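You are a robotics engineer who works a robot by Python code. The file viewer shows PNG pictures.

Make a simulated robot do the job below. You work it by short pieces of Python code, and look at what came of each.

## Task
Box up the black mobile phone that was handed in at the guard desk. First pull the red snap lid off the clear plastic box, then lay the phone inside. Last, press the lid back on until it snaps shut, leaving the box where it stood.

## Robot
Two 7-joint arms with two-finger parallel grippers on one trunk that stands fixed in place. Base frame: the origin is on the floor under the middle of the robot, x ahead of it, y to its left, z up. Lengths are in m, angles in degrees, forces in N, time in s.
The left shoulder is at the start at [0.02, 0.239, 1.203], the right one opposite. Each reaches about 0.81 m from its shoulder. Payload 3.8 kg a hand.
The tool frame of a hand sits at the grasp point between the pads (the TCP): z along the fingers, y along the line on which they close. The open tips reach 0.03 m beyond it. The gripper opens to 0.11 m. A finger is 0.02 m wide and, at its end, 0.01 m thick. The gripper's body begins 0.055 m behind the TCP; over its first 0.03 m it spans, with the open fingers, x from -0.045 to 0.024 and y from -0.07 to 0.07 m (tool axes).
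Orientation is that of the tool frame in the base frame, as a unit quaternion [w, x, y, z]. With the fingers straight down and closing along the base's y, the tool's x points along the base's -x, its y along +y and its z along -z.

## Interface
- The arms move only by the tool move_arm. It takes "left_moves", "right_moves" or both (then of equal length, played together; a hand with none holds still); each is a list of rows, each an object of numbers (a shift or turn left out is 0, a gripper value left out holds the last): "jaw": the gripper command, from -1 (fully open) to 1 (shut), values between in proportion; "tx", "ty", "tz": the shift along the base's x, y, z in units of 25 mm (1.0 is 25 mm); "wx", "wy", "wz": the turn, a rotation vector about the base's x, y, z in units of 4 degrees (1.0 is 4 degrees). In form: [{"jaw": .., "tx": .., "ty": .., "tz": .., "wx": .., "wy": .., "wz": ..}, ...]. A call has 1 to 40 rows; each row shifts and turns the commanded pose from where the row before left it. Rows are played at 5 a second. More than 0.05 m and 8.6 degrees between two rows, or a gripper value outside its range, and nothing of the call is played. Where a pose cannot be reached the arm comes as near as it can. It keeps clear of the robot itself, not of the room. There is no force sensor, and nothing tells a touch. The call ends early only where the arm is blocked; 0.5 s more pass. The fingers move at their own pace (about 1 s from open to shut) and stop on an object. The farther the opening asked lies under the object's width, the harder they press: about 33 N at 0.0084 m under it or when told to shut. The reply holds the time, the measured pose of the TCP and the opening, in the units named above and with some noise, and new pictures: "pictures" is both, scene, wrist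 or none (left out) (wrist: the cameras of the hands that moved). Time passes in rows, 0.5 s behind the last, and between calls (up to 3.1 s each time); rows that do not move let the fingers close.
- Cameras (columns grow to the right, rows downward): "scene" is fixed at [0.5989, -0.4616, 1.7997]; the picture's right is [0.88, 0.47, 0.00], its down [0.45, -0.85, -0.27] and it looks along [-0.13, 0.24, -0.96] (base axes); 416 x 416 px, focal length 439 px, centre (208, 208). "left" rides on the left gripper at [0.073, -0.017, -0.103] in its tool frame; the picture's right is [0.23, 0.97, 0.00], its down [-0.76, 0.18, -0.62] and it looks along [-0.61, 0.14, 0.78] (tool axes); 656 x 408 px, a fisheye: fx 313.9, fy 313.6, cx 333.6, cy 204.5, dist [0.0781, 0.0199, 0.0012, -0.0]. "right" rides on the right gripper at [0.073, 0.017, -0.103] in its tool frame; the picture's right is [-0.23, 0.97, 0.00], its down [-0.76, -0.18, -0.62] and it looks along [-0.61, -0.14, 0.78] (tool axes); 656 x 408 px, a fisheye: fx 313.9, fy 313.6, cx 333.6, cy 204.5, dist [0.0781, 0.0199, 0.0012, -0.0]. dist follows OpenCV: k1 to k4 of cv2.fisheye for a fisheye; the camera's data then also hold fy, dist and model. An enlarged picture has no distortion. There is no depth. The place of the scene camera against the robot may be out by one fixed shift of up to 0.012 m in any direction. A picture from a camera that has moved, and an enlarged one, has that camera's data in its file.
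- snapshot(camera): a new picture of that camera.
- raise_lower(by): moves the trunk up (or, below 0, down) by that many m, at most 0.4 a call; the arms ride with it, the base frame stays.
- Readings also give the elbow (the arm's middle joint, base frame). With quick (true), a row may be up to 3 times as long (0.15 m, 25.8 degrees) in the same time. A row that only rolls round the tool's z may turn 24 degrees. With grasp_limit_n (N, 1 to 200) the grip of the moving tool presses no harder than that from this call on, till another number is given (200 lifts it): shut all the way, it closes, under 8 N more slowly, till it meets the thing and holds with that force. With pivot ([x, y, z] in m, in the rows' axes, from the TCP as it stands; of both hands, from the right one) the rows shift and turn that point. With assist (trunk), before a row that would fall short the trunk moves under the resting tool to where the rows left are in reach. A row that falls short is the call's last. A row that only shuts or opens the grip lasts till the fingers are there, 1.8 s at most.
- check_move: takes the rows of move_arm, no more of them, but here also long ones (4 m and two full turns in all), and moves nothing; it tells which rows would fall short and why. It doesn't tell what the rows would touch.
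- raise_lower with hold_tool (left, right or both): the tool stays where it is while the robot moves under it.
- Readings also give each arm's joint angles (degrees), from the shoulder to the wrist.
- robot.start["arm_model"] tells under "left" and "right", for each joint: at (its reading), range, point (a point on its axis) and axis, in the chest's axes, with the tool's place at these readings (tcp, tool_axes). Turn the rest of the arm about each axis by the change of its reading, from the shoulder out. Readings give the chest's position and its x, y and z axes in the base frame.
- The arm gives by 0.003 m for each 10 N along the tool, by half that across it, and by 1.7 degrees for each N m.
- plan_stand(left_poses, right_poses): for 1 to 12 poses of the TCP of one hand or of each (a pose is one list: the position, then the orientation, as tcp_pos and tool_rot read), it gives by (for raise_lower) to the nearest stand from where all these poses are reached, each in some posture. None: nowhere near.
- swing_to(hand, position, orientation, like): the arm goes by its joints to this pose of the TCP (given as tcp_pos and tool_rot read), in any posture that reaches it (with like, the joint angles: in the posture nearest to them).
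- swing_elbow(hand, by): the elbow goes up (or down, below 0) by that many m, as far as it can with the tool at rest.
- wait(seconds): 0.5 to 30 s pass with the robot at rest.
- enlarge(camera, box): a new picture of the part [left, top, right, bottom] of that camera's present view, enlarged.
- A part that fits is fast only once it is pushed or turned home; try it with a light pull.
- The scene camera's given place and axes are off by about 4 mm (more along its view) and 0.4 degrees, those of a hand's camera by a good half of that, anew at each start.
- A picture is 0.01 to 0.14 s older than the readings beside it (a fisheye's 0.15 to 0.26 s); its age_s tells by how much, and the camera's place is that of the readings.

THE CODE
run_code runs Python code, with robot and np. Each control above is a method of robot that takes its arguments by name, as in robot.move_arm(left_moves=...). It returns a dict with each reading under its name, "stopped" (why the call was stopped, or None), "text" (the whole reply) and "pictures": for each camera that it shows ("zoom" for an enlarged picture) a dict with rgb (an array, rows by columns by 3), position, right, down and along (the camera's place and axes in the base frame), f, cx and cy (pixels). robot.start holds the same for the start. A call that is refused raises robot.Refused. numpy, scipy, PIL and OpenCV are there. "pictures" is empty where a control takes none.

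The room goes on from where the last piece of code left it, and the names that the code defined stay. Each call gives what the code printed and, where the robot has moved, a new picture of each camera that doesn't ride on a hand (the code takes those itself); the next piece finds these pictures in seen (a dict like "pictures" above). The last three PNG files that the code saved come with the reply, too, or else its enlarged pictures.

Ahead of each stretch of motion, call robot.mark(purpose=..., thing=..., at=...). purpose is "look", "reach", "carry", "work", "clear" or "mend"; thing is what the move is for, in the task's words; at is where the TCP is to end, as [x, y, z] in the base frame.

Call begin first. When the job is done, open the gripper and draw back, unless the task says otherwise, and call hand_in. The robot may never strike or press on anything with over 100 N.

Request:
begin()

```text
The code runs in /workdir/runs/start0.
t: 0.0
left_tcp_pos: [0.477, -0.0296, 1.1333]
left_tool_rot: [0.001, 0.0, 1.0, -0.001]
left_gripper_width: 0.1099
left_joint angles: [87.5, -0.8, -61.9, 69.2, 76.7, -115.2, 66.5]
left_elbow: [0.3436, 0.2081, 1.2049]
right_tcp_pos: [0.3885, -0.3916, 1.1888]
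right_tool_rot: [0.0, 0.0, 1.0, 0.0]
right_gripper_width: 0.11
right_joint angles: [-18.0, 126.1, 24.8, 102.2, 124.0, -85.6, 24.4]
right_elbow: [0.1088, -0.4911, 1.3851]
trunk travel left (down, up): [-0.3, 0.27]
chest position: [0.0004, 0.0008, 1.2029]
chest axes: [[1.0, -0.0004, 0.0], [0.0004, 1.0, 0.0], [0.0, 0.0, 1.0]]
at 0 s; pictures: scene
```

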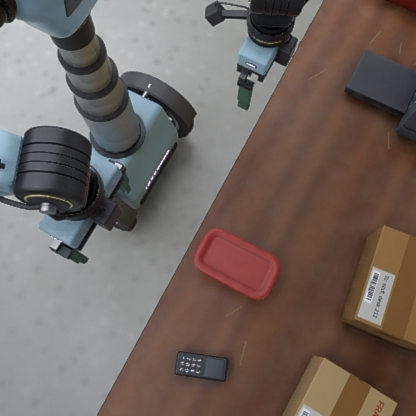

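```python
import json
from PIL import Image
print({k:(v if k not in('pictures','text') else None) for k,v in robot.start.items()})
def show(p,name):
    Image.fromarray(p['rgb']).save(name)
def meta(p): return {k:v for k,v in p.items() if k!='rgb'}
s=robot.snapshot(camera='scene'); print(s['text']); sc=s['pictures']['scene']; print(meta(sc))
l=robot.snapshot(camera='left')['pictures']['left']; r=robot.snapshot(camera='right')['pictures']['right']
print(meta(l)); print(meta(r))
show(l,'l.png'); show(r,'r.png')
z=robot.enlarge(camera='scene',box=[180,205,295,320])['pictures']['zoom']; print(meta(z)); show(z,'z.png')
```

```text
{'stopped': None, 'text': None, 't': 0.0, 'left_tcp_pos': [0.477, -0.0296, 1.1333], 'left_tool_rot': [0.001, 0.0, 1.0, -0.001], 'left_gripper_width': 0.1099, 'left_joint angles': [87.5, -0.8, -61.9, 69.2, 76.7, -115.2, 66.5], 'left_elbow': [0.3436, 0.2081, 1.2049], 'right_tcp_pos': [0.3885, -0.3916, 1.1888], 'right_tool_rot': [0.0, 0.0, 1.0, 0.0], 'right_gripper_width': 0.11, 'right_joint angles': [-18.0, 126.1, 24.8, 102.2, 124.0, -85.6, 24.4], 'right_elbow': [0.1088, -0.4911, 1.3851], 'trunk travel left (down, up)': [-0.3, 0.27], 'chest position': [0.0004, 0.0008, 1.2029], 'chest axes': [[1.0, -0.0004, 0.0], [0.0004, 1.0, 0.0], [0.0, 0.0, 1.0]], 'pictures': None, 'arm_model': {'left': {'at': [87.49, -0.79, -61.89, 69.21, 76.71, -115.17, 66.45], 'range': [[-66.0, 170.0], [-23.0, 147.0], [-147.0, 147.0], [2.0, 144.0], [-164.0, 164.0], [-115.0, 115.0], [-172.0, 172.0]], 'point': [[0.02, 0.1698, 0.0], [0.02, 0.2388, 0.0], [0.1166, 0.2375, -0.0042], [0.3423, 0.2083, -0.0002], [0.4044, 0.1382, 0.0341], [0.4777, -0.0297, 0.1201], [0.4777, -0.0297, 0.0651]], 'axis': [[0.0, -1.0, 0.0], [0.0438, 0.0, 0.999], [-0.9989, 0.0138, 0.0438], [-0.0452, -0.4712, -0.8809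], [-0.3625, 0.8294, -0.4251], [-0.9163, -0.4004, 0.0002], [0.0003, -0.0001, 1.0]], 'slides': [False, False, False, False, False, False, False], 'tcp': [0.4777, -0.0297, -0.0699], 'tool_axes': [[-1.0, -0.001, 0.0003], [-0.001, 1.0, 0.0001], [-0.0003, 0.0001, -1.0]]}, 'right': {'at': [-17.98, 126.14, 24.81, 102.17, 123.98, -85.58, 24.4], 'range': [[-66.0, 170.0], [-23.0, 147.0], [-147.0, 147.0], [2.0, 144.0], [-164.0, 164.0], [-115.0, 115.0], [-172.0, 172.0]], 'point': [[0.02, -0.1698, 0.0], [0.02, -0.2388, 0.0], [0.0376, -0.3169, 0.0543], [0.1073, -0.4918, 0.1821], [0.2051, -0.4744, 0.1913], [0.3888, -0.391, 0.1757], [0.3888, -0.391, 0.1207]], 'axis': [[0.0, -1.0, 0.0], [-0.9512, 0.0, 0.3086], [0.182, -0.8075, 0.561], [-0.1729, 0.5354, 0.8267], [0.9079, 0.4121, -0.0771], [0.4134, -0.9106, 0.0], [0.0, 0.0, -1.0]], 'slides': [False, False, False, False, False, False, False], 'tcp': [0.3888, -0.391, -0.0143], 'tool_axes': [[-1.0, -0.0003, 0.0], [-0.0003, 1.0, 0.0], [0.0, 0.0, -1.0]]}}}
taken
{'position': array([ 0.5989, -0.4616,  1.7997]), 'right': array([0.883 , 0.4694, 0.    ]), 'down': array([ 0.452 , -0.8502, -0.27  ]), 'along': array([-0.1267,  0.2384, -0.9629]), 'f': 439.0, 'cx': 208.0, 'cy': 208.0, 'age_s': 0.026}
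{'position': array([ 0.4035, -0.0455,  1.2362]), 'right': array([-2.290e-01,  9.734e-01, -4.000e-04]), 'down': array([0.7612, 0.1792, 0.6233]), 'along': array([ 0.6068,  0.1424, -0.782 ]), 'f': 313.9, 'cx': 333.6, 'cy': 204.5, 'fy': 313.6, 'dist': array([ 0.0781,  0.0199,  0.0012, -0.    ]), 'model': 'fisheye', 'age_s': 0.234}
{'position': array([ 0.3175, -0.3738,  1.2916]), 'right': array([ 2.264e-01,  9.740e-01, -8.000e-04]), 'down': array([ 0.7611, -0.1764,  0.6242]), 'along': array([ 0.6079, -0.142 , -0.7812]), 'f': 313.9, 'cx': 333.6, 'cy': 204.5, 'fy': 313.6, 'dist': array([ 0.0781,  0.0199,  0.0012, -0.    ]), 'model': 'fisheye', 'age_s': 0.238}
{'position': array([ 0.5989, -0.4616,  1.7997]), 'right': array([0.883 , 0.4694, 0.    ]), 'down': array([ 0.452 , -0.8502, -0.27  ]), 'along': array([-0.1267,  0.2384, -0.9629]), 'f': 1588.2, 'cx': 101.3, 'cy': 10.9, 'age_s': 0.026}
at 0 s; pictures: l.png, r.png, z.png
```

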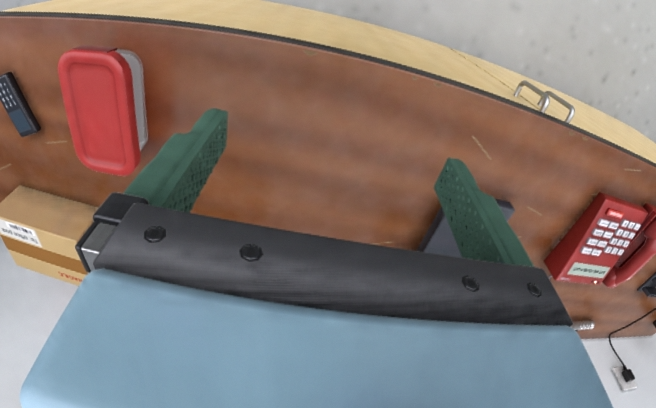

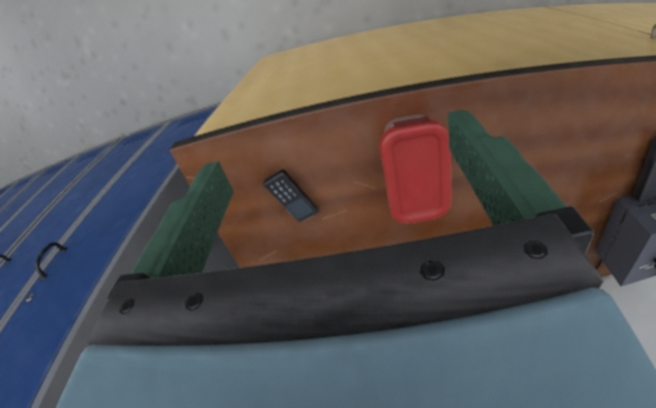

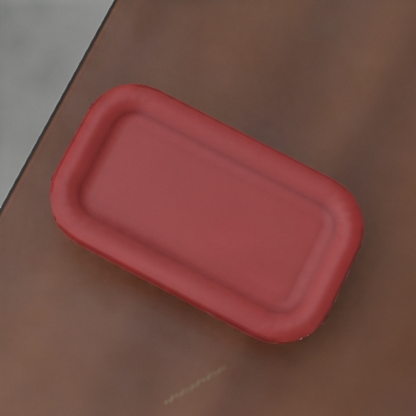

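```python
zl=robot.enlarge(camera='left',box=[30,35,180,185])['pictures']['zoom']; print(meta(zl),zl['rgb'].shape); show(zl,'zl.png')
zr=robot.enlarge(camera='right',box=[355,105,480,230])['pictures']['zoom']; print(meta(zr)); show(zr,'zr.png')
zp=robot.enlarge(camera='scene',box=[165,330,240,405])['pictures']['zoom']; print(meta(zp)); show(zp,'zp.png')
```

```text
{'position': array([ 0.4035, -0.0455,  1.2362]), 'right': array([-2.290e-01,  9.734e-01, -4.000e-04]), 'down': array([0.7612, 0.1792, 0.6233]), 'along': array([ 0.6068,  0.1424, -0.782 ]), 'f': 764.7, 'cx': 1054.6, 'cy': 647.8, 'age_s': 0.234} (656, 656, 3)
{'position': array([ 0.3175, -0.3738,  1.2916]), 'right': array([ 2.264e-01,  9.740e-01, -8.000e-04]), 'down': array([ 0.7611, -0.1764,  0.6242]), 'along': array([ 0.6079, -0.142 , -0.7812]), 'f': 1495.2, 'cx': -102.4, 'cy': 521.2, 'age_s': 0.238}
{'position': array([ 0.5989, -0.4616,  1.7997]), 'right': array([0.883 , 0.4694, 0.    ]), 'down': array([ 0.452 , -0.8502, -0.27  ]), 'along': array([-0.1267,  0.2384, -0.9629]), 'f': 2435.3, 'cx': 238.5, 'cy': -676.7, 'age_s': 0.026}
at 0 s; pictures: zl.png, zr.png, zp.png
```

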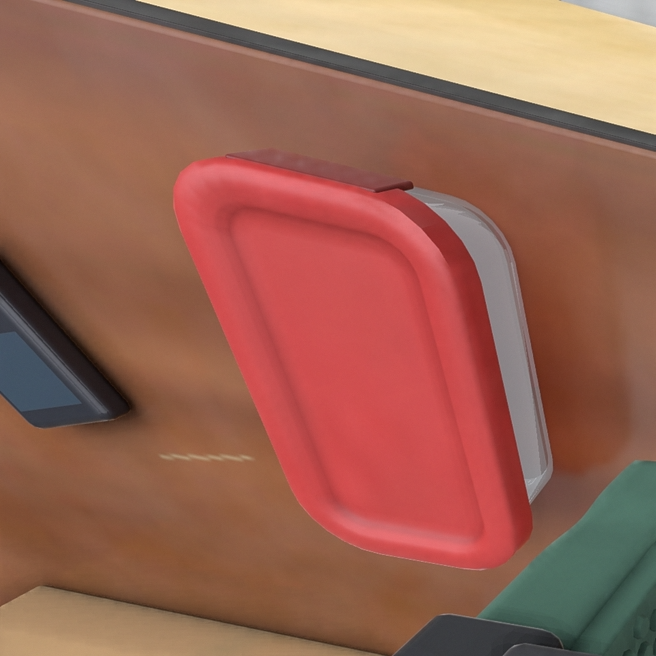

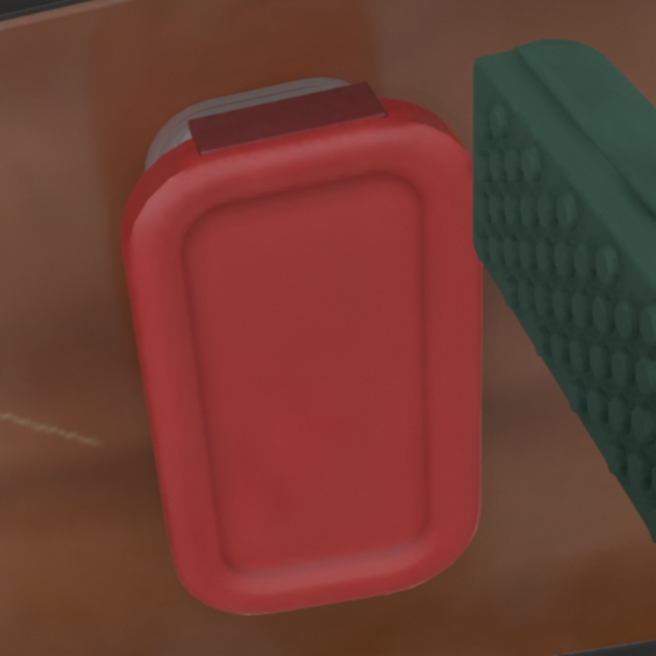

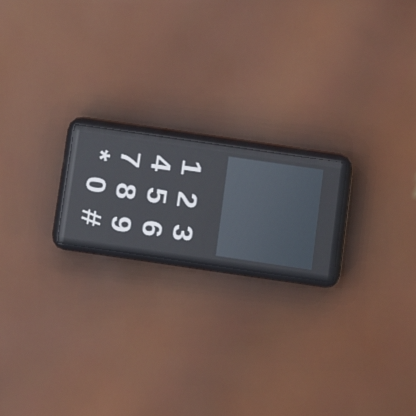

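```python
zl2=robot.enlarge(camera='left',box=[55,35,155,100])['pictures']['zoom']; print(meta(zl2),zl2['rgb'].shape); show(zl2,'zl2.png')
zr2=robot.enlarge(camera='right',box=[250,155,330,235])['pictures']['zoom']; print(meta(zr2)); show(zr2,'zr2.png')
zs2=robot.enlarge(camera='scene',box=[185,215,255,285])['pictures']['zoom']; print(meta(zs2)); 
Image.fromarray(zs2['rgb']).resize((832,832),Image.LANCZOS).save('zs2.png')
```

```text
{'position': array([ 0.4035, -0.0455,  1.2362]), 'right': array([-2.290e-01,  9.734e-01, -4.000e-04]), 'down': array([0.7612, 0.1792, 0.6233]), 'along': array([ 0.6068,  0.1424, -0.782 ]), 'f': 1156.1, 'cx': 1394.0, 'cy': 968.6, 'age_s': 0.234} (656, 656, 3)
{'position': array([ 0.3175, -0.3738,  1.2916]), 'right': array([ 2.264e-01,  9.740e-01, -8.000e-04]), 'down': array([ 0.7611, -0.1764,  0.6242]), 'along': array([ 0.6079, -0.142 , -0.7812]), 'f': 2447.2, 'cx': 676.1, 'cy': 404.4, 'age_s': 0.238}
{'position': array([ 0.5989, -0.4616,  1.7997]), 'right': array([0.883 , 0.4694, 0.    ]), 'down': array([ 0.452 , -0.8502, -0.27  ]), 'along': array([-0.1267,  0.2384, -0.9629]), 'f': 2609.2, 'cx': 136.7, 'cy': -41.6, 'age_s': 0.026}
at 0 s; pictures: zl2.png, zr2.png, zs2.png
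```

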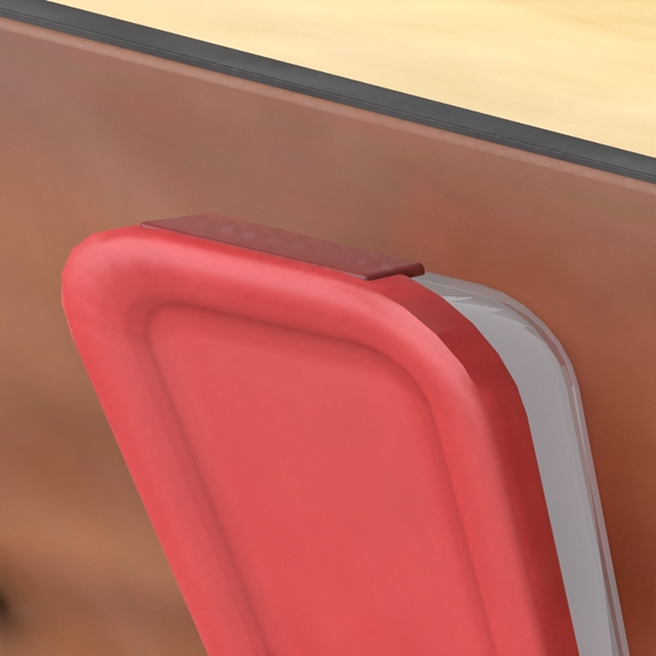

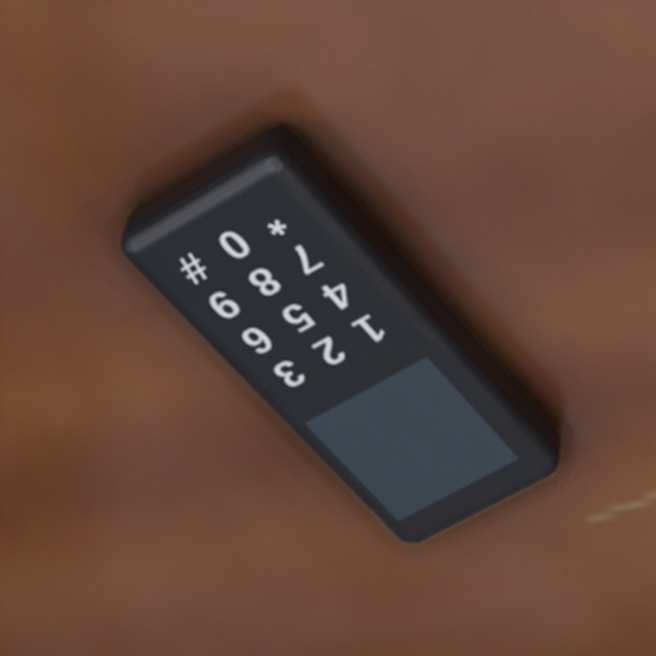

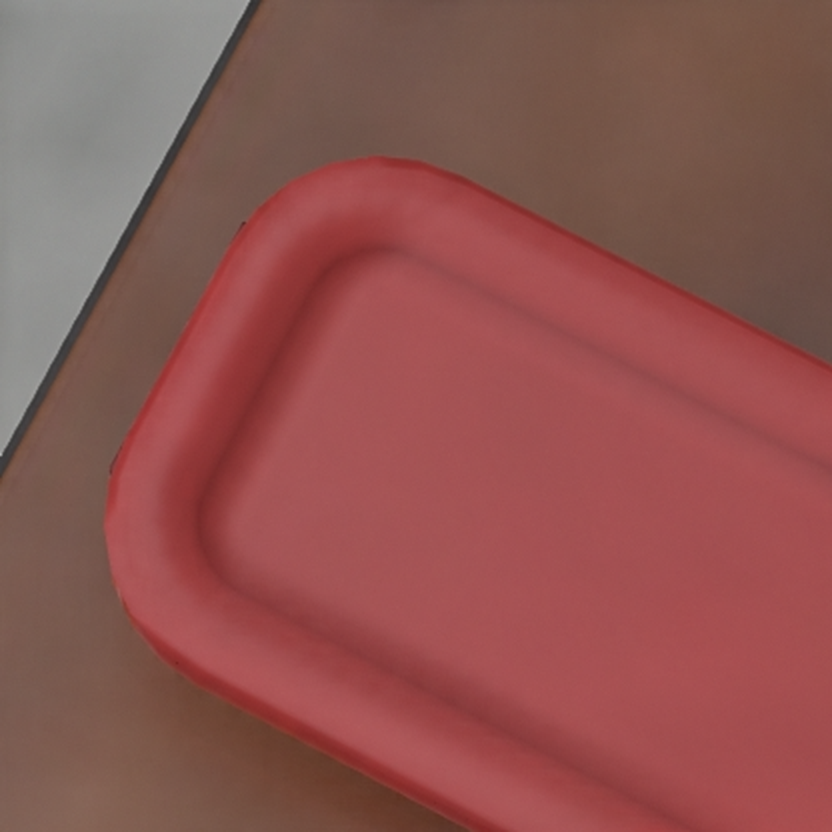

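```python
import cv2
def ray(p,u,v):
    if p.get('model')=='fisheye':
        K=np.array([[p['f'],0,p['cx']],[0,p['fy'],p['cy']],[0,0,1]])
        x,y=cv2.fisheye.undistortPoints(np.array([[[u,v]]],float),K,np.array(p['dist'],float))[0,0]
    else:
        x=(u-p['cx'])/p['f']; y=(v-p['cy'])/p['f']
    d=x*np.array(p['right'])+y*np.array(p['down'])+np.array(p['along'])
    return np.array(p['position']),d/np.linalg.norm(d)
def tri(*obs):
    A=np.zeros((3,3));b=np.zeros(3);R=[]
    for p,u,v in obs:
        o,d=ray(p,u,v);M=np.eye(3)-np.outer(d,d);A+=M;b+=M@o;R.append((o,M))
    X=np.linalg.solve(A,b)
    return X.round(4),[round(float(np.linalg.norm(M@(X-o))),4) for o,M in R]
def onz(p,u,v,z):
    o,d=ray(p,u,v);return o+d*(z-o[2])/d[2]
def proj(p,X):
    X=np.atleast_2d(X)-np.array(p['position'])
    c=np.stack([X@np.array(p['right']),X@np.array(p['down']),X@np.array(p['along'])],1)
    if p.get('model')=='fisheye':
        rr=np.hypot(c[:,0],c[:,1]);th=np.arctan2(rr,c[:,2]);k=p['dist']
        td=th*(1+k[0]*th**2+k[1]*th**4+k[2]*th**6+k[3]*th**8)
        return np.stack([p['f']*td*c[:,0]/rr+p['cx'],p['fy']*td*c[:,1]/rr+p['cy']],1)
    return np.stack([p['f']*c[:,0]/c[:,2]+p['cx'],p['f']*c[:,1]/c[:,2]+p['cy']],1)
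print('flap top -y',tri((zl2,140,225),(zr,200,154)),tri((zl2,140,225),(zr,200,154),(zs2,55,235)))
print('flap top +y',tri((zl2,365,278),(zr,387,114)),tri((zl2,365,278),(zr,387,114),(zs2,122,111.5)))
print('flap bot -y',tri((zl2,203,213),(zr,188,120)))
print('flap bot +y',tri((zl2,421,264),(zr,367,82)))
# phone screen
for a,b in [((229,156),(428,357)),((323,169),(519,458)),((313,269),(399,521)),((216,256),(305,424)),((95,185),(234,244)),((104,155),(277,228)),((91,218),(193,268))]:
    print(tri((zp,*a),(zr2,*b)))
print('screen via left', tri((zl,22,412),(zr2,399,521)),tri((zl,83,403),(zr2,519,458)))
print('scratch', tri((zl,162,456),(zr2,588,520)),tri((zl,252,459),(zr,100,442)), tri((zl,252,459),(zr,100,442),(z,226,368)))
```

```text
flap top -y (array([ 0.5074, -0.3331,  0.9069]), [0.002, 0.002]) (array([ 0.5061, -0.3363,  0.9056]), [0.0025, 0.0047, 0.0058])
flap top +y (array([ 0.5068, -0.2829,  0.9078]), [0.002, 0.002]) (array([ 0.5058, -0.2864,  0.9061]), [0.0026, 0.0049, 0.0061])
flap bot -y (array([ 0.5065, -0.3333,  0.8872]), [0.0016, 0.0016])
flap bot +y (array([ 0.5066, -0.2831,  0.8865]), [0.002, 0.002])
(array([ 0.622 , -0.5053,  0.8662]), [0.0044, 0.0044])
(array([ 0.654 , -0.4933,  0.8667]), [0.0043, 0.0043])
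(array([ 0.6666, -0.5254,  0.866 ]), [0.0041, 0.0041])
(array([ 0.634 , -0.5377,  0.8659]), [0.0044, 0.0044])
(array([ 0.5841, -0.537 ,  0.8652]), [0.0045, 0.0045])
(array([ 0.582 , -0.5265,  0.8659]), [0.0044, 0.0044])
(array([ 0.5883, -0.5477,  0.8649]), [0.0044, 0.0044])
screen via left (array([ 0.6703, -0.523 ,  0.8592]), [0.0025, 0.0025]) (array([ 0.6581, -0.4905,  0.859 ]), [0.0026, 0.0026])
scratch (array([ 0.6937, -0.4838,  0.8425]), [0.0028, 0.0028]) (array([ 0.6272, -0.3746,  0.8941]), [0.0142, 0.0142]) (array([ 0.6358, -0.3816,  0.8839]), [0.0135, 0.0168, 0.0055])
at 0 s; pictures: none, as the robot has not moved
```

```python
a1=robot.enlarge(camera='scene',box=[195,0,315,120])['pictures']['zoom']
a2=robot.enlarge(camera='scene',box=[30,160,150,280])['pictures']['zoom']
def draw(p,pts,name,scale=2,lines=None):
    im=cv2.resize(p['rgb'],None,fx=scale,fy=scale,interpolation=cv2.INTER_CUBIC).copy()
    if pts is not None:
        for u,v in proj(p,np.array(pts)):
            cv2.circle(im,(int(round((u+.5)*scale-.5)),int(round((v+.5)*scale-.5))),2,(255,255,0),-1)
    if lines is not None:
        for L in lines:
            q=((proj(p,np.array(L))+.5)*scale-.5).round().astype(np.int32)
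            cv2.polylines(im,[q],False,(0,255,255),1,cv2.LINE_AA)
    Image.fromarray(im).save(name)
def tips(t):
    return [np.array(t)+np.array([dx,sy*dy,-0.03]) for dx in(-.01,.01) for sy in(-1,1) for dy in(.055,.065)]
draw(a1,tips([0.477,-0.0296,1.1333]),'a1.png'); draw(a2,tips([0.3885,-0.3916,1.1888]),'a2.png')
draw(l,tips([0.477,-0.0296,1.1333]),'a3.png')
```

```text
at 0 s; pictures: a1.png, a2.png, a3.png
```

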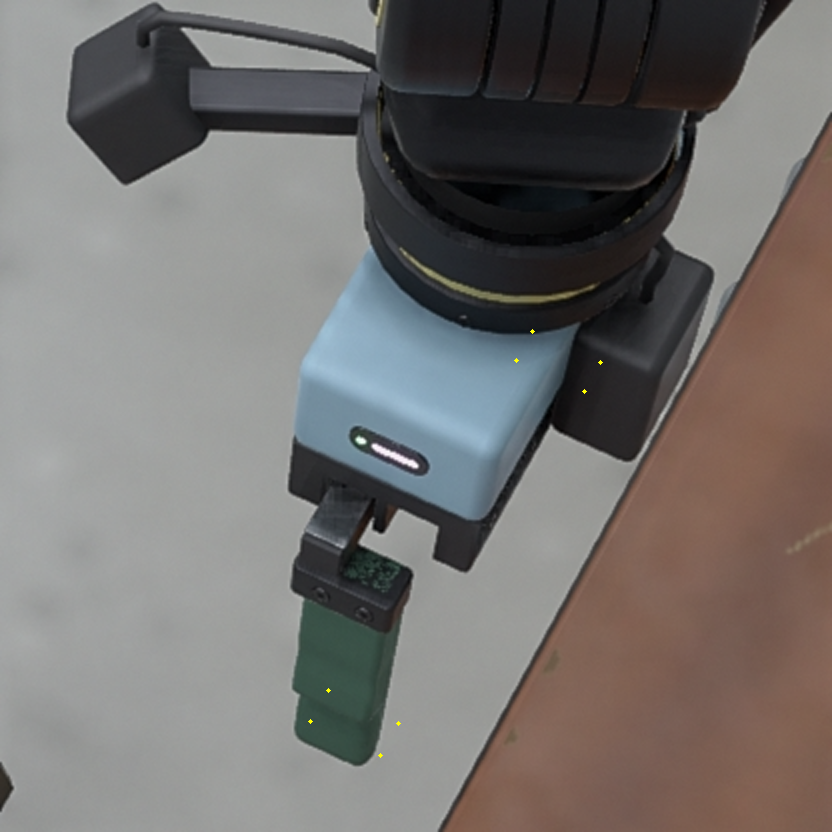

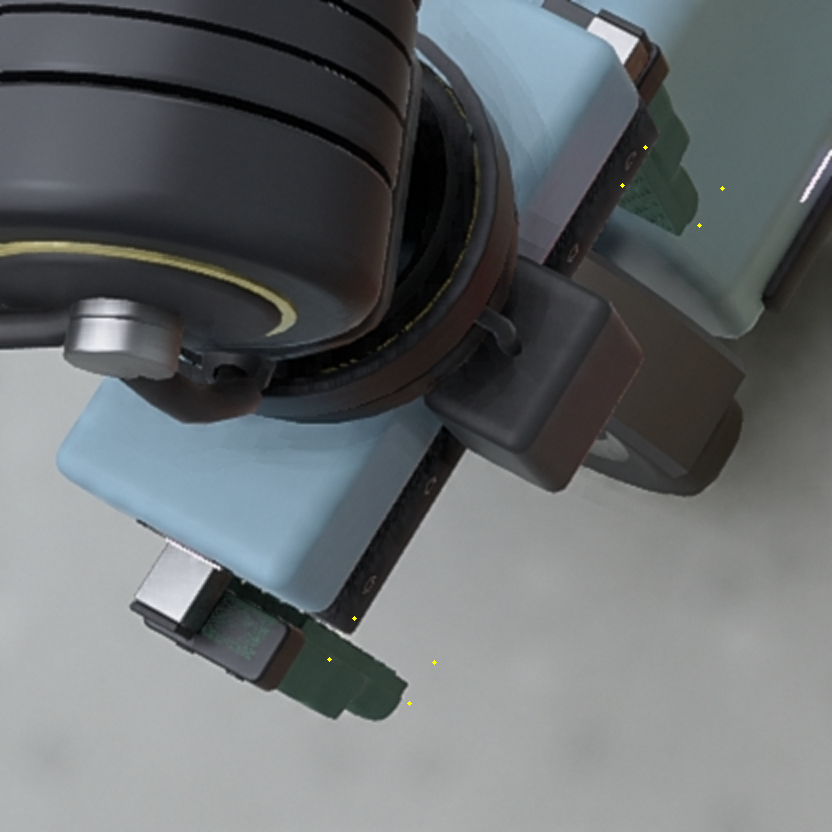

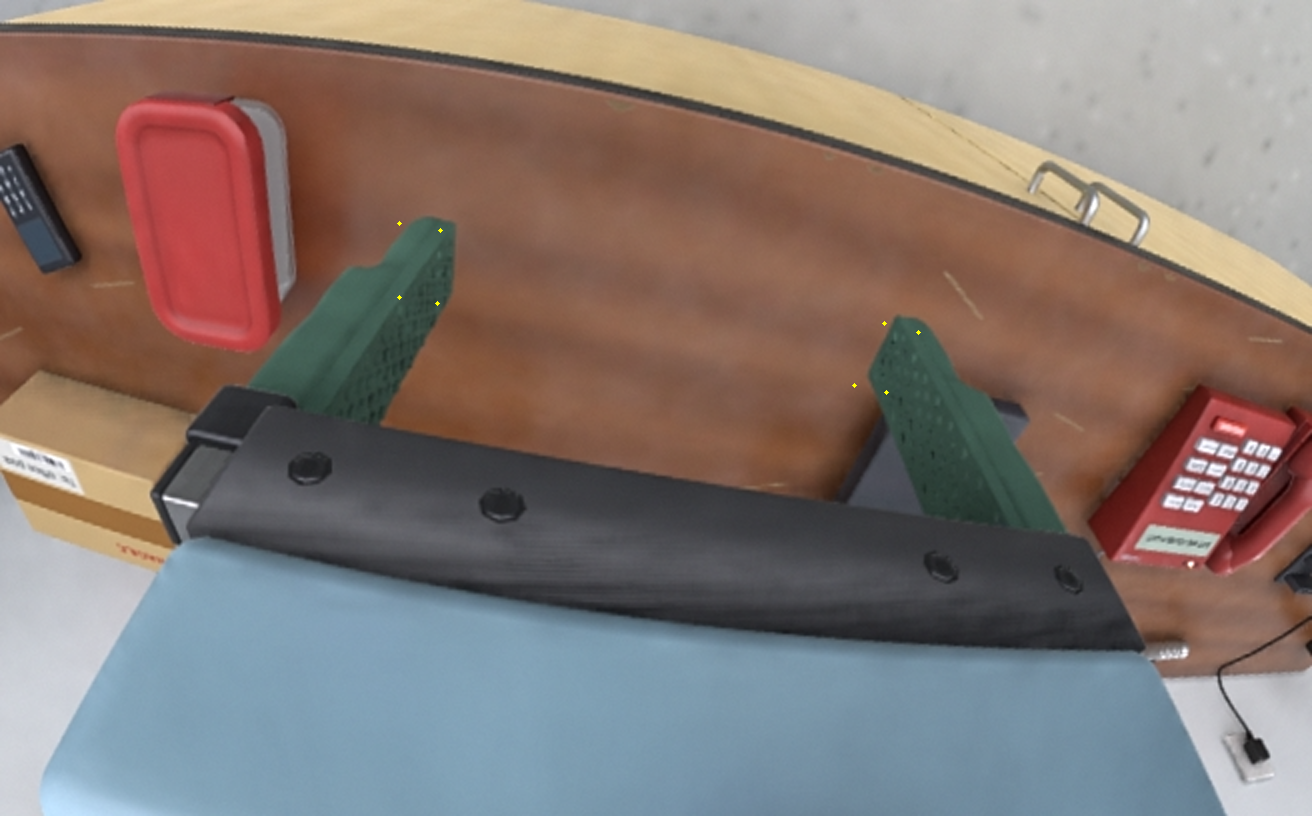

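```python
fl1=robot.enlarge(camera='left',box=[160,95,250,185])['pictures']['zoom']
fl2=robot.enlarge(camera='left',box=[415,145,505,235])['pictures']['zoom']
fr1=robot.enlarge(camera='right',box=[160,150,250,240])['pictures']['zoom']
fr2=robot.enlarge(camera='right',box=[425,95,515,185])['pictures']['zoom']
for q in (fl1,fl2,fr1,fr2): print(meta(q))
Image.fromarray(np.hstack([fl1['rgb'],fl2['rgb']])).save('a1.png')
Image.fromarray(np.hstack([fr1['rgb'],fr2['rgb']])).save('a2.png')
draw(r,tips([0.3885,-0.3916,1.1888]),'a3.png')
```

```text
{'position': array([ 0.4035, -0.0455,  1.2362]), 'right': array([-2.290e-01,  9.734e-01, -4.000e-04]), 'down': array([0.7612, 0.1792, 0.6233]), 'along': array([ 0.6068,  0.1424, -0.782 ]), 'f': 1887.3, 'cx': 1168.5, 'cy': 756.6, 'age_s': 0.234}
{'position': array([ 0.4035, -0.0455,  1.2362]), 'right': array([-2.290e-01,  9.734e-01, -4.000e-04]), 'down': array([0.7612, 0.1792, 0.6233]), 'along': array([ 0.6068,  0.1424, -0.782 ]), 'f': 1976.2, 'cx': -522.0, 'cy': 428.5, 'age_s': 0.234}
{'position': array([ 0.3175, -0.3738,  1.2916]), 'right': array([ 2.264e-01,  9.740e-01, -8.000e-04]), 'down': array([ 0.7611, -0.1764,  0.6242]), 'along': array([ 0.6079, -0.142 , -0.7812]), 'f': 1970.9, 'cx': 1190.3, 'cy': 393.9, 'age_s': 0.238}
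{'position': array([ 0.3175, -0.3738,  1.2916]), 'right': array([ 2.264e-01,  9.740e-01, -8.000e-04]), 'down': array([ 0.7611, -0.1764,  0.6242]), 'along': array([ 0.6079, -0.142 , -0.7812]), 'f': 1851.6, 'cx': -552.0, 'cy': 751.4, 'age_s': 0.238}
at 0 s; pictures: a1.png, a2.png, a3.png
```

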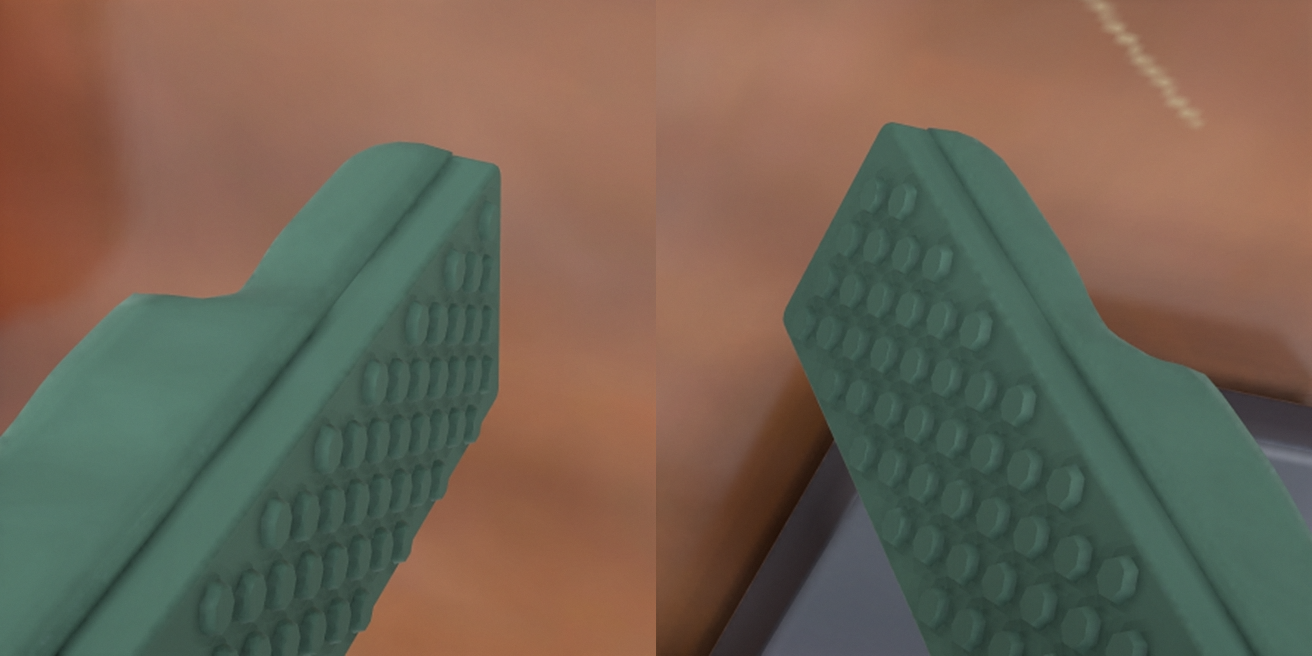

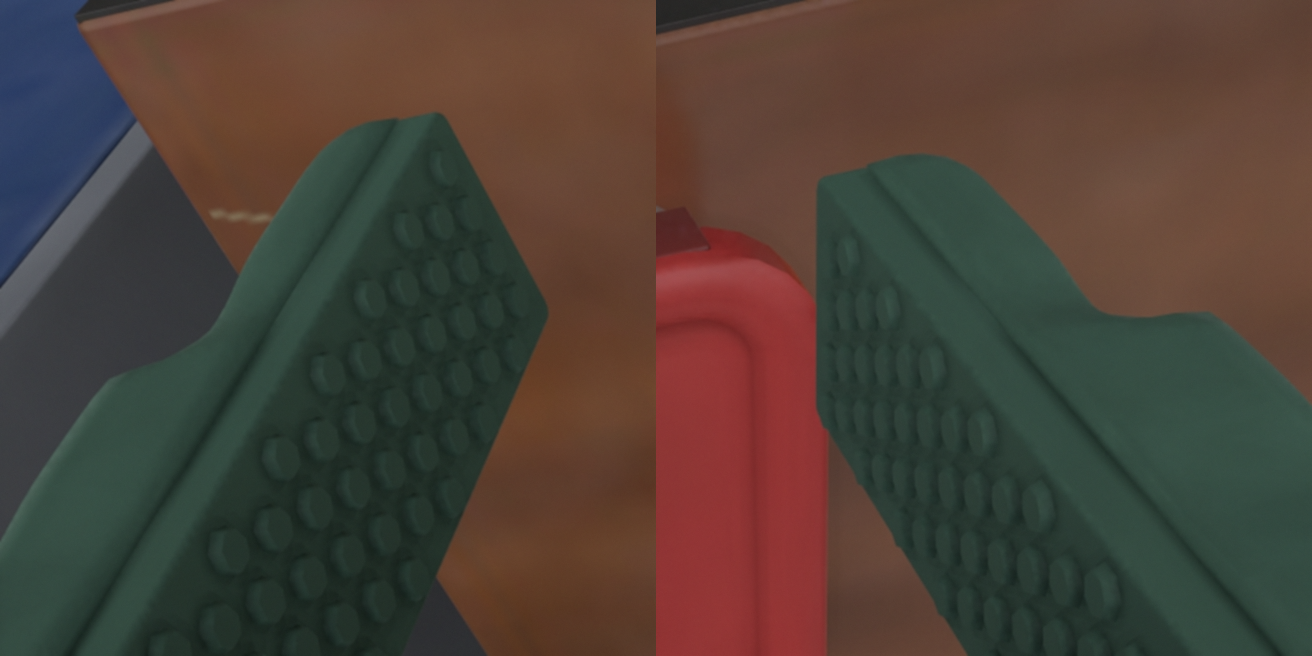

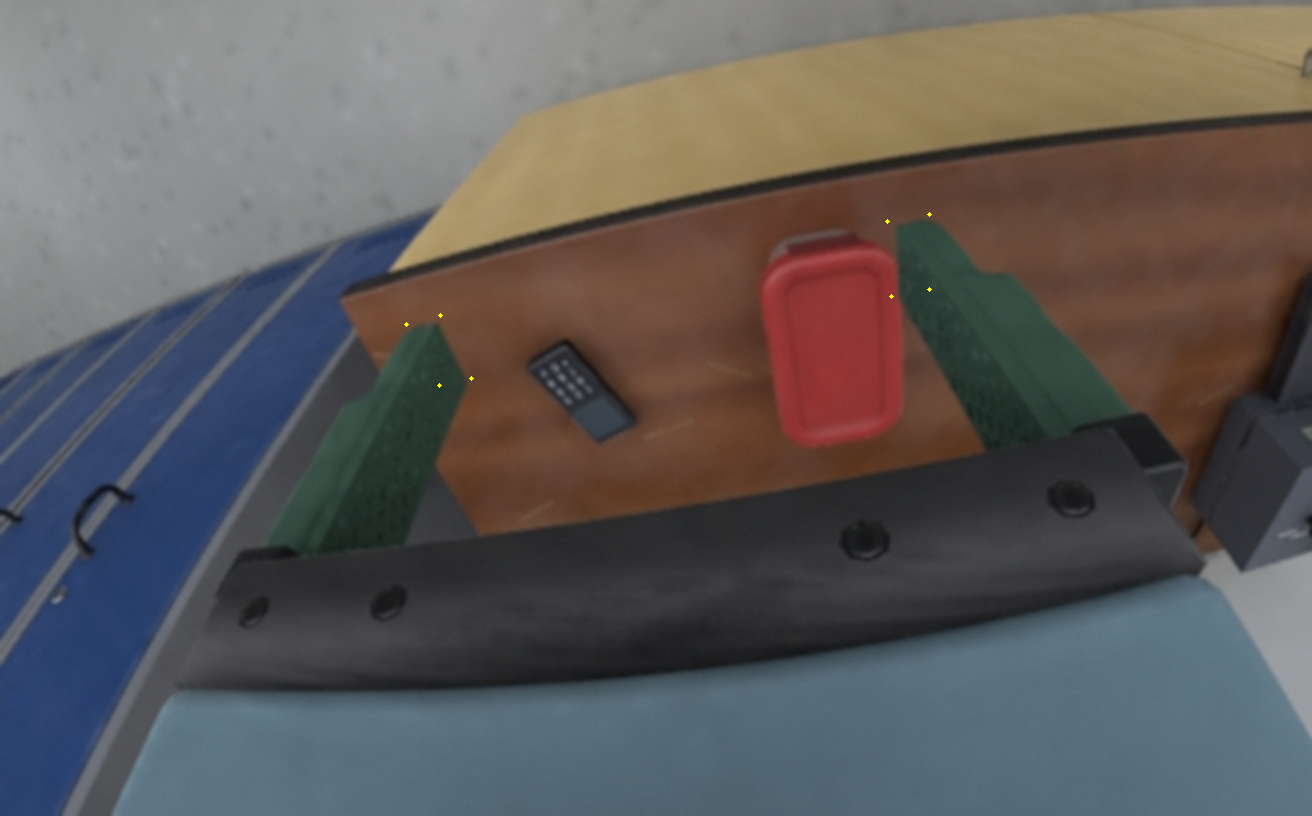

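```python
e1=robot.enlarge(camera='left',box=[0,65,85,175])['pictures']['zoom']
e2=robot.enlarge(camera='right',box=[305,160,395,235])['pictures']['zoom']
e3=robot.enlarge(camera='scene',box=[190,295,270,375])['pictures']['zoom']
for q in (e1,e2,e3): print(meta(q),q['rgb'].shape)
draw(e1,None,'a1.png',1);draw(e2,None,'a2.png',1);draw(e3,None,'a3.png',2)
```

```text
{'position': array([ 0.4035, -0.0455,  1.2362]), 'right': array([-2.290e-01,  9.734e-01, -4.000e-04]), 'down': array([0.7612, 0.1792, 0.6233]), 'along': array([ 0.6068,  0.1424, -0.782 ]), 'f': 1046.5, 'cx': 1640.0, 'cy': 729.5, 'age_s': 0.234} (656, 656, 3)
{'position': array([ 0.3175, -0.3738,  1.2916]), 'right': array([ 2.264e-01,  9.740e-01, -8.000e-04]), 'down': array([ 0.7611, -0.1764,  0.6242]), 'along': array([ 0.6079, -0.142 , -0.7812]), 'f': 2262.4, 'cx': 207.0, 'cy': 379.4, 'age_s': 0.238} (656, 656, 3)
{'position': array([ 0.5989, -0.4616,  1.7997]), 'right': array([0.883 , 0.4694, 0.    ]), 'down': array([ 0.452 , -0.8502, -0.27  ]), 'along': array([-0.1267,  0.2384, -0.9629]), 'f': 2283.1, 'cx': 93.6, 'cy': -452.4, 'age_s': 0.026} (416, 416, 3)
at 0 s; pictures: a1.png, a2.png, a3.png
```

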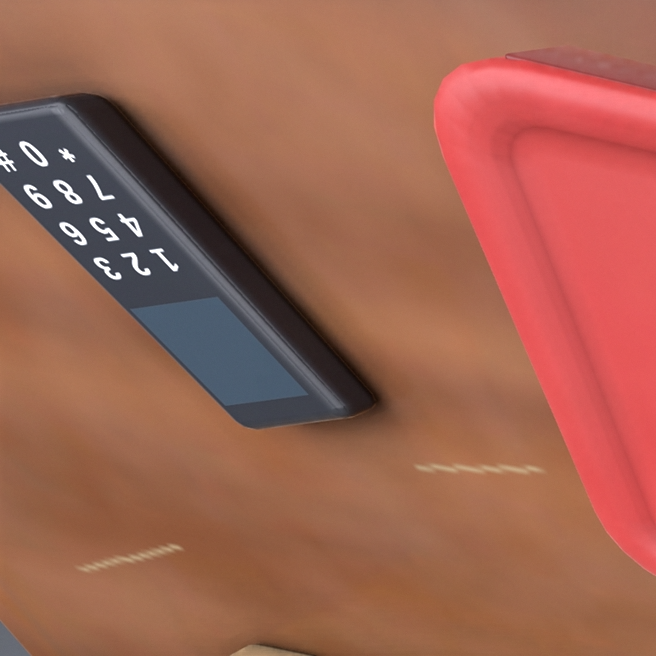

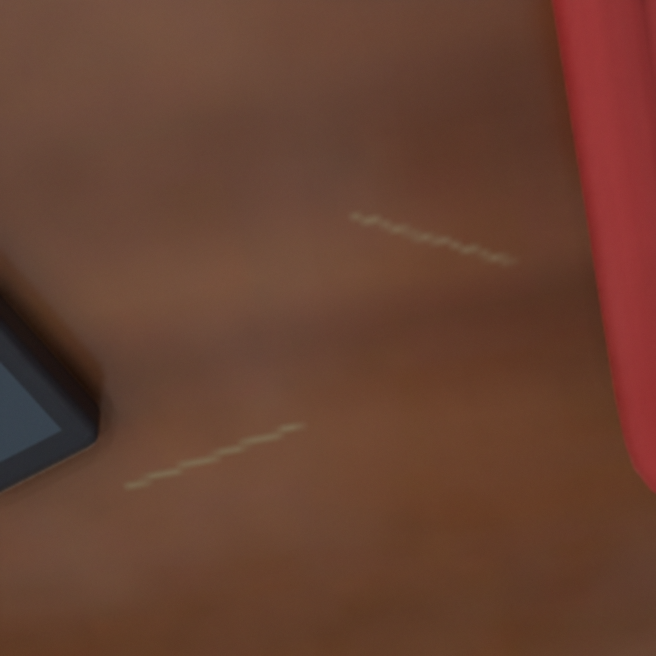

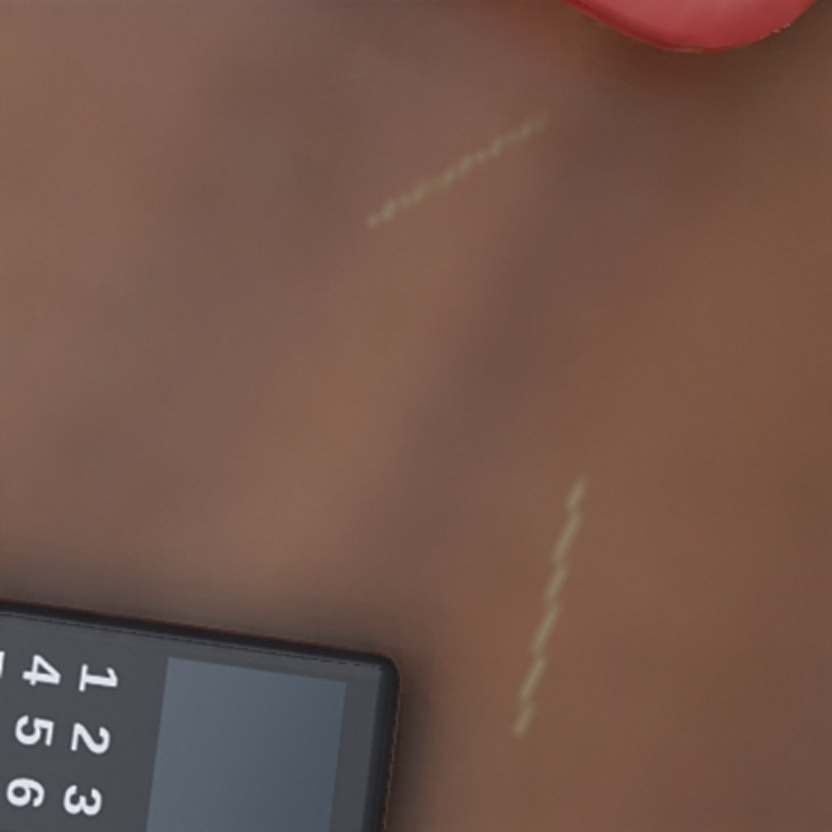

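```python
from scipy.optimize import least_squares
from scipy.spatial.transform import Rotation as Ro
def q2R(q): return Ro.from_quat([q[1],q[2],q[3],q[0]]).as_matrix()
def R2q(R):
    x,y,z,w=Ro.from_matrix(R).as_quat(); return [float(w),float(x),float(y),float(z)]
def corr(p,c):
    C=np.stack([p['right'],p['down'],p['along']],1)
    q=dict(p); q['position']=np.array(p['position'])+C@c[:3]
    C2=C@Ro.from_rotvec(c[3:6]).as_matrix(); q['right'],q['down'],q['along']=C2.T
    return q
TL0=(np.array([0.4774,-0.0293,1.1331]),np.diag([-1.,1,-1])); TR0=(np.array([0.3888,-0.3907,1.1887]),np.diag([-1.,1,-1]))
W={ 'f1':[('l',zl2,140,225),('r',zr,200,154),('s',zs2,55,235)],
 'f2':[('l',zl2,365,278),('r',zr,387,114),('s',zs2,122,111.5)],
 'f3':[('l',zl2,203,213),('r',zr,188,120)],
 'f4':[('l',zl2,421,264),('r',zr,367,82)],
 'p1':[('s',zp,229,156),('r',zr2,428,357),('l',e1,218,297)],
 'p2':[('s',zp,323,169),('r',zr2,519,458),('l',e1,309,395)],
 'p3':[('s',zp,313,269),('r',zr2,399,521),('l',e1,225,405)],
 'p4':[('s',zp,216,256),('r',zr2,305,424),('l',e1,131,309)],
 'p5':[('s',zp,95,185),('r',zr2,234,244),('l',e1,33,155)],
 'p6':[('s',zp,104,155),('r',zr2,277,228),('l',e1,67,155)],
 'd1':[('l',e1,416,467),('r',e2,350,214),('s',e3,184,112)],
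 'd2':[('l',e1,544,470),('r',e2,515,263),('s',e3,272,60)],
 'd3':[('l',e1,78,570),('r',e2,125,487),('s',e3,259,368)],
 'd4':[('l',e1,182,546),('r',e2,303,425),('s',e3,291,239)]}
keys=list(W)
X0=np.array([tri(*[(p,u,v) for _,p,u,v in W[k]])[0] for k in keys])
def res(x):
    c={'l':x[0:6],'r':x[6:12],'s':x[12:18]}
    w,zt,yt,ya,yb,zs,xs,zd,zph=x[18:27]; X=x[27:].reshape(-1,3); o=[]
    for k,P in zip(keys,X):
        for n,p,u,v in W[k]:
            o+=list((proj(corr(p,c[n]),P)[0]-[u,v])/(3 if k[0]=='d' else 1.5))
        if k[0]=='d': o.append((P[2]-zd)/0.0002)
        if k[0]=='p': o.append((P[2]-zph)/0.0002)
    for n,T,p,sx,sy,u,v in [('l',TL0,fl1,1,-1,499,165),('l',TL0,fl1,-1,-1,498,397),('l',TL0,fl2,1,1,230,121),('l',TL0,fl2,-1,1,126,318),
                     ('r',TR0,fr1,1,-1,441,112),('r',TR0,fr1,-1,-1,549,313),('r',TR0,fr2,1,1,162,179),('r',TR0,fr2,-1,1,161,412)]:
        o+=list((proj(corr(p,c[n]),T[0]+T[1]@[sx*w,sy*yt,zt])[0]-[u,v])/3)
    for n,T,p,L in [('l',TL0,l,[(310,467),(502,504),(941,566),(1068,578)]),('r',TR0,r,[(254,611),(388,603),(865,540),(1072,498)])]:
        for y,(u,v) in zip([-ya,-yb,yb,ya],L):
            o+=list((proj(corr(p,c[n]),T[0]+T[1]@[xs,y,zs])[0]-[u/2-.25,v/2-.25])/1.0)
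    # scene view of finger tips
    for T,p,P,u,v in [(TR0,a2,(-w,-yt,zt),407/2,686/2),(TR0,a2,(-w,yt,zt),682/2,235/2)]:
        o+=list((proj(corr(p,c['s']),T[0]+T[1]@np.array(P))[0]-[u,v])/2.5)
    for n in 'lr': o+=list(c[n][:3]/0.002)+list(c[n][3:]/np.radians(0.25))
    o+=list(c['s'][:3]/0.007)+list(c['s'][3:]/np.radians(0.4))
    o+=[(w-0.01)/0.001,(zt-0.03)/0.001,(yt-0.055)/0.001,(xs-0.024)/0.003]
    return np.array(o)
x0=np.r_[np.zeros(18),0.01,0.03,0.055,0.045,0.025,-0.06,0.024,0.845,0.86,X0.ravel()]
S=least_squares(res,x0,x_scale=0.001); x=S.x
np.set_printoptions(precision=4,suppress=True,linewidth=150)
print(S.cost,len(S.fun)); 
for i,n in enumerate('lrs'): print(n,x[6*i:6*i+3],np.degrees(x[6*i+3:6*i+6]))
print(x[18:27]); sd=np.sqrt(np.diag(np.linalg.inv(S.jac.T@S.jac))); print(sd[18:33])
for k,P in zip(keys,x[27:].reshape(-1,3)): print(k,P)
print(np.round(S.fun,1))
CC={'l':x[0:6].copy(),'r':x[6:12].copy(),'s':x[12:18].copy()}
```

```text
5946.210638334544 148
l [-0.0087  0.0052  0.0027] [ 1.2572  1.9437 -0.0419]
r [ 0.0016 -0.0012  0.0047] [ 0.172  -0.3077  0.5779]
s [-0.0097 -0.0303 -0.0059] [-1.7957  1.1098 -1.0614]
[ 0.0094  0.0294  0.0545  0.048   0.0265 -0.0595  0.0182  0.8884  0.8359]
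[0.0001 0.0009 0.0004 0.0005 0.0003 0.0009 0.0005 0.0021 0.0025 0.0009 0.0006 0.0017 0.0009 0.0005 0.0017]
f1 [ 0.5117 -0.3334  0.8968]
f2 [ 0.5107 -0.2831  0.8991]
f3 [ 0.5106 -0.3328  0.8776]
f4 [ 0.51   -0.2824  0.8784]
p1 [ 0.6378 -0.5085  0.836 ]
p2 [ 0.6717 -0.4958  0.8359]
p3 [ 0.6845 -0.5292  0.8357]
p4 [ 0.6506 -0.5419  0.8357]
p5 [ 0.5984 -0.5414  0.8359]
p6 [ 0.5961 -0.5307  0.836 ]
d1 [ 0.6188 -0.405   0.8874]
d2 [ 0.6315 -0.3731  0.8875]
d3 [ 0.6785 -0.4913  0.8891]
d4 [ 0.6639 -0.4476  0.8895]
[ -1.9   2.7  -2.1  -4.6   3.5  -1.8  -2.4   4.2  -2.7  -5.5   3.   -3.1  -1.3   2.9  -0.1  -3.5  -2.3   5.   -0.1  -5.8   2.8   3.    0.9  -6.8
  -2.8   5.4   0.6   2.7   3.8   2.2  -7.6  -4.1   6.1   0.4   1.4   3.1   4.1  -7.   -6.2   6.9  -0.7   2.8   2.3   3.5  -6.1  -6.1   5.5  -0.9
   3.7   2.1   1.2  -4.3  -2.8   2.4   0.    3.4   2.7   0.5  -5.3  -2.    3.3   0.6  -5.9 -31.8  11.5  32.3  -2.9 -11.1  -5.   -6.1 -12.8   7.2
  21.8 -10.3 -12.5  -4.2  32.1 -29.3 -15.   29.7 -17.7  -3.5   3.7  40.7 -24.6 -20.1  25.2 -21.8  -1.5   5.5  -1.1  -2.6  -4.2  -2.   -2.    5.
  -2.7   4.2  -2.7   1.7  -2.2   0.5  -4.9  -2.4  -3.8  -2.9  -0.6  -1.5   3.9  -0.6   5.9   0.    3.1   0.1   5.7   2.3   5.3   1.    3.4  -0.6
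   0.5  -0.9   2.7  -0.6   0.7   3.8  -4.4   2.6   1.4   5.    7.8  -0.2   0.8  -0.6   2.4   0.7  -1.2   2.3  -1.4  -4.3  -0.8  -4.5   2.8  -2.7
  -0.6  -0.6  -0.5  -1.9]
at 0 s; pictures: none, as the robot has not moved
```

```python
W['d1']=[('r',e2,350,214),('s',e3,184,112)]
W['d2']=[('r',e2,515,263),('s',e3,272,60)]
W['d3']=[('l',e1,416,467),('r',e2,125,487),('s',e3,259,368)]
W['d4']=[('l',e1,544,470),('r',e2,303,425),('s',e3,291,239)]
X0=np.array([tri(*[(p,u,v) for _,p,u,v in W[k]])[0] for k in keys])
x0=np.r_[np.zeros(18),0.01,0.03,0.055,0.045,0.025,-0.06,0.024,0.845,0.86,X0.ravel()]
S=least_squares(res,x0,x_scale=0.001); x=S.x
print(S.cost,len(S.fun)); 
for i,n in enumerate('lrs'): print(n,x[6*i:6*i+3],np.degrees(x[6*i+3:6*i+6]))
print(x[18:27]); sd=np.sqrt(np.diag(np.linalg.inv(S.jac.T@S.jac))); print(sd[18:33])
for k,P in zip(keys,x[27:].reshape(-1,3)): print(k,P)
print(np.round(S.fun,1))
CC={'l':x[0:6].copy(),'r':x[6:12].copy(),'s':x[12:18].copy()}
```

```text
10.090883705837243 144
l [-0.0032  0.0026 -0.0022] [-0.0454 -0.1912  0.1421]
r [ 0.0008 -0.0017  0.002 ] [ 0.0264 -0.2014  0.0909]
s [ 0.0004 -0.0001  0.0054] [0.3237 0.3121 0.2188]
[ 0.0097  0.0301  0.0558  0.046   0.0252 -0.0637  0.0234  0.8498  0.8661]
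[0.0001 0.0009 0.0004 0.0006 0.0003 0.001  0.0006 0.0024 0.0022 0.0009 0.0006 0.0016 0.0009 0.0005 0.0016]
f1 [ 0.5054 -0.3345  0.912 ]
f2 [ 0.5054 -0.2854  0.912 ]
f3 [ 0.5047 -0.3348  0.8923]
f4 [ 0.5052 -0.2854  0.8909]
p1 [ 0.6207 -0.5013  0.8661]
p2 [ 0.6529 -0.4895  0.8661]
p3 [ 0.6647 -0.5215  0.8662]
p4 [ 0.6324 -0.5333  0.8661]
p5 [ 0.5828 -0.5323  0.8661]
p6 [ 0.5808 -0.522   0.8661]
d1 [ 0.6179 -0.4106  0.8498]
d2 [ 0.6406 -0.3752  0.8498]
d3 [ 0.6882 -0.4834  0.8498]
d4 [ 0.6781 -0.4344  0.8498]
[-0.1  0.1  0.3 -0.3  0.1  0.3 -0.1  0.2 -0.3 -0.2  0.2 -0.4  0.2 -0.6  0.   0.7 -0.1  0.3 -0.  -0.3 -0.1 -0.2 -0.2  0.   0.1  0.2  0.   0.   0.2
  0.3  0.2 -0.1 -0.4 -0.1 -1.   0.2 -0.  -0.   0.5  0.5  0.1 -0.  -0.2 -0.1 -0.2 -0.2  0.5 -0.1  0.5 -0.2 -0.1  0.4  0.  -0.7 -0.1  0.3  0.2  0.1
 -0.3 -0.1  0.1  0.   0.   0.1 -0.2 -0.1 -0.  -0.3 -0.1  0.4 -0.4  0.  -0.   0.1 -0.  -0.1 -0.  -0.  -0.  -0.1  0.1  0.  -0.2  0.2  0.1  0.   0.2
  0.  -0.3 -0.6 -0.   0.3 -0.3  0.1 -0.2 -0.1  0.2 -0.2  0.1 -0.   0.1  0.5 -0.  -0.   0.1 -0.1 -0.   0.1  0.2  0.4  0.   0.2  0.  -0.4  0.1 -0.1
 -0.1  0.1  0.3 -0.2 -0.6  0.5 -1.6  1.3 -1.1 -0.2 -0.8  0.6  0.4 -0.8  1.   0.1 -0.8  0.4  0.1 -0.   0.8  0.8  0.8  0.5 -0.3  0.1  0.8 -0.2]
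at 0 s; pictures: none, as the robot has not moved
```

```python
def redmask(p):
    a=p['rgb'].astype(float); R,G,B=a[...,0],a[...,1],a[...,2]
    m=((R>1.55*G)&(B>0.88*G)&(R>50)).astype(np.uint8)
    m=cv2.morphologyEx(m,cv2.MORPH_OPEN,np.ones((3,3),np.uint8))
    n,lab,st,_=cv2.connectedComponentsWithStats(m); k=1+np.argmax(st[1:,4]); return (lab==k).astype(np.uint8)
def rrect(a,b,rc,n=10):
    P=[]
    for sx,sy,a0 in[(1,1,0),(-1,1,90),(-1,-1,180),(1,-1,270)]:
        for t in np.radians(np.linspace(a0,a0+90,n)): P.append([sx*(a-rc)+rc*np.cos(t),sy*(b-rc)+rc*np.sin(t)])
    return np.array(P)
def place(P2,cx,cy,yaw,z):
    c,s_=np.cos(yaw),np.sin(yaw); return np.c_[cx+c*P2[:,0]-s_*P2[:,1],cy+s_*P2[:,0]+c*P2[:,1],np.full(len(P2),z)]
def lidpts(m):
    cx,cy,yaw,a,b,rc,z0,z1,e=m; P=[place(rrect(a,b,rc),cx,cy,yaw,z0)]
    for t in np.radians([0,22,45,68,90]):
        d=e*(1-np.cos(t)); P.append(place(rrect(a-d,b-d,max(rc-d,0.002)),cx,cy,yaw,z1-e+e*np.sin(t)))
    return np.vstack(P)
def contour(p):
    c=max(cv2.findContours(redmask(p),cv2.RETR_EXTERNAL,cv2.CHAIN_APPROX_NONE)[0],key=len)[:,0].astype(float); return c[::6]
def hulldist(q,pts):
    from scipy.spatial import ConvexHull
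    E=ConvexHull(q).equations; return (pts@E[:,:2].T+E[:,2]).max(1)
V=[(corr(z,CC['s']),contour(z)),(corr(zl,CC['l']),contour(zl)),(corr(zr,CC['r']),contour(zr))]
V[1]=(V[1][0],V[1][1][~((V[1][1][:,1]<200)&(V[1][1][:,0]>215))]); V[2]=(V[2][0],V[2][1][~((V[2][1][:,1]<160)&(V[2][1][:,0]>180)&(V[2][1][:,0]<395))&~((V[2][1][:,0]>465)&(V[2][1][:,1]<270))])
def rl(m): 
    P=lidpts(m); return np.concatenate([hulldist(proj(p,P),c)+0.5 for p,c in V])
S2=least_squares(rl,[0.59,-0.31,0,0.083,0.049,0.022,0.90,0.918,0.005],loss='soft_l1',x_scale=0.001); M=S2.x; print(M,np.degrees(M[2]),np.abs(S2.fun).mean())
zd=0.85
for p,uv in [(corr(zs2,CC['s']),[(131,0),(0,234)]),(corr(zl,CC['l']),[(150,18),(656,150)]),(corr(e1,CC['l']),[]),(corr(sc,CC['s']),[(324,0),(97,415)])]:
    for u,v in uv: print('edge',onz(p,u,v,zd))
for i,(p,c) in enumerate(V):
    L=[place(rrect(M[3],M[4],M[5]),M[0],M[1],M[2],zz) for zz in (M[6],M[7]-M[8])]
    L=[np.vstack([q,q[:1]]) for q in L]
    draw(p,None,f'a{i+1}.png',2 if i==0 else 1.5,L)
```

```text
[ 0.5896 -0.3101 -0.0006  0.084   0.0477  0.0297  0.899   0.9151 -0.0012] -0.03457882945118846 0.9095569976383546
edge [ 0.482 -0.234  0.85 ]
edge [ 0.4808 -0.3346  0.85  ]
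edge [ 0.4794 -0.3975  0.85  ]
edge [ 0.4803 -0.2072  0.85  ]
edge [0.4817 0.4183 0.85  ]
edge [ 0.48  -0.696  0.85 ]
at 0 s; pictures: a1.png, a2.png, a3.png
```

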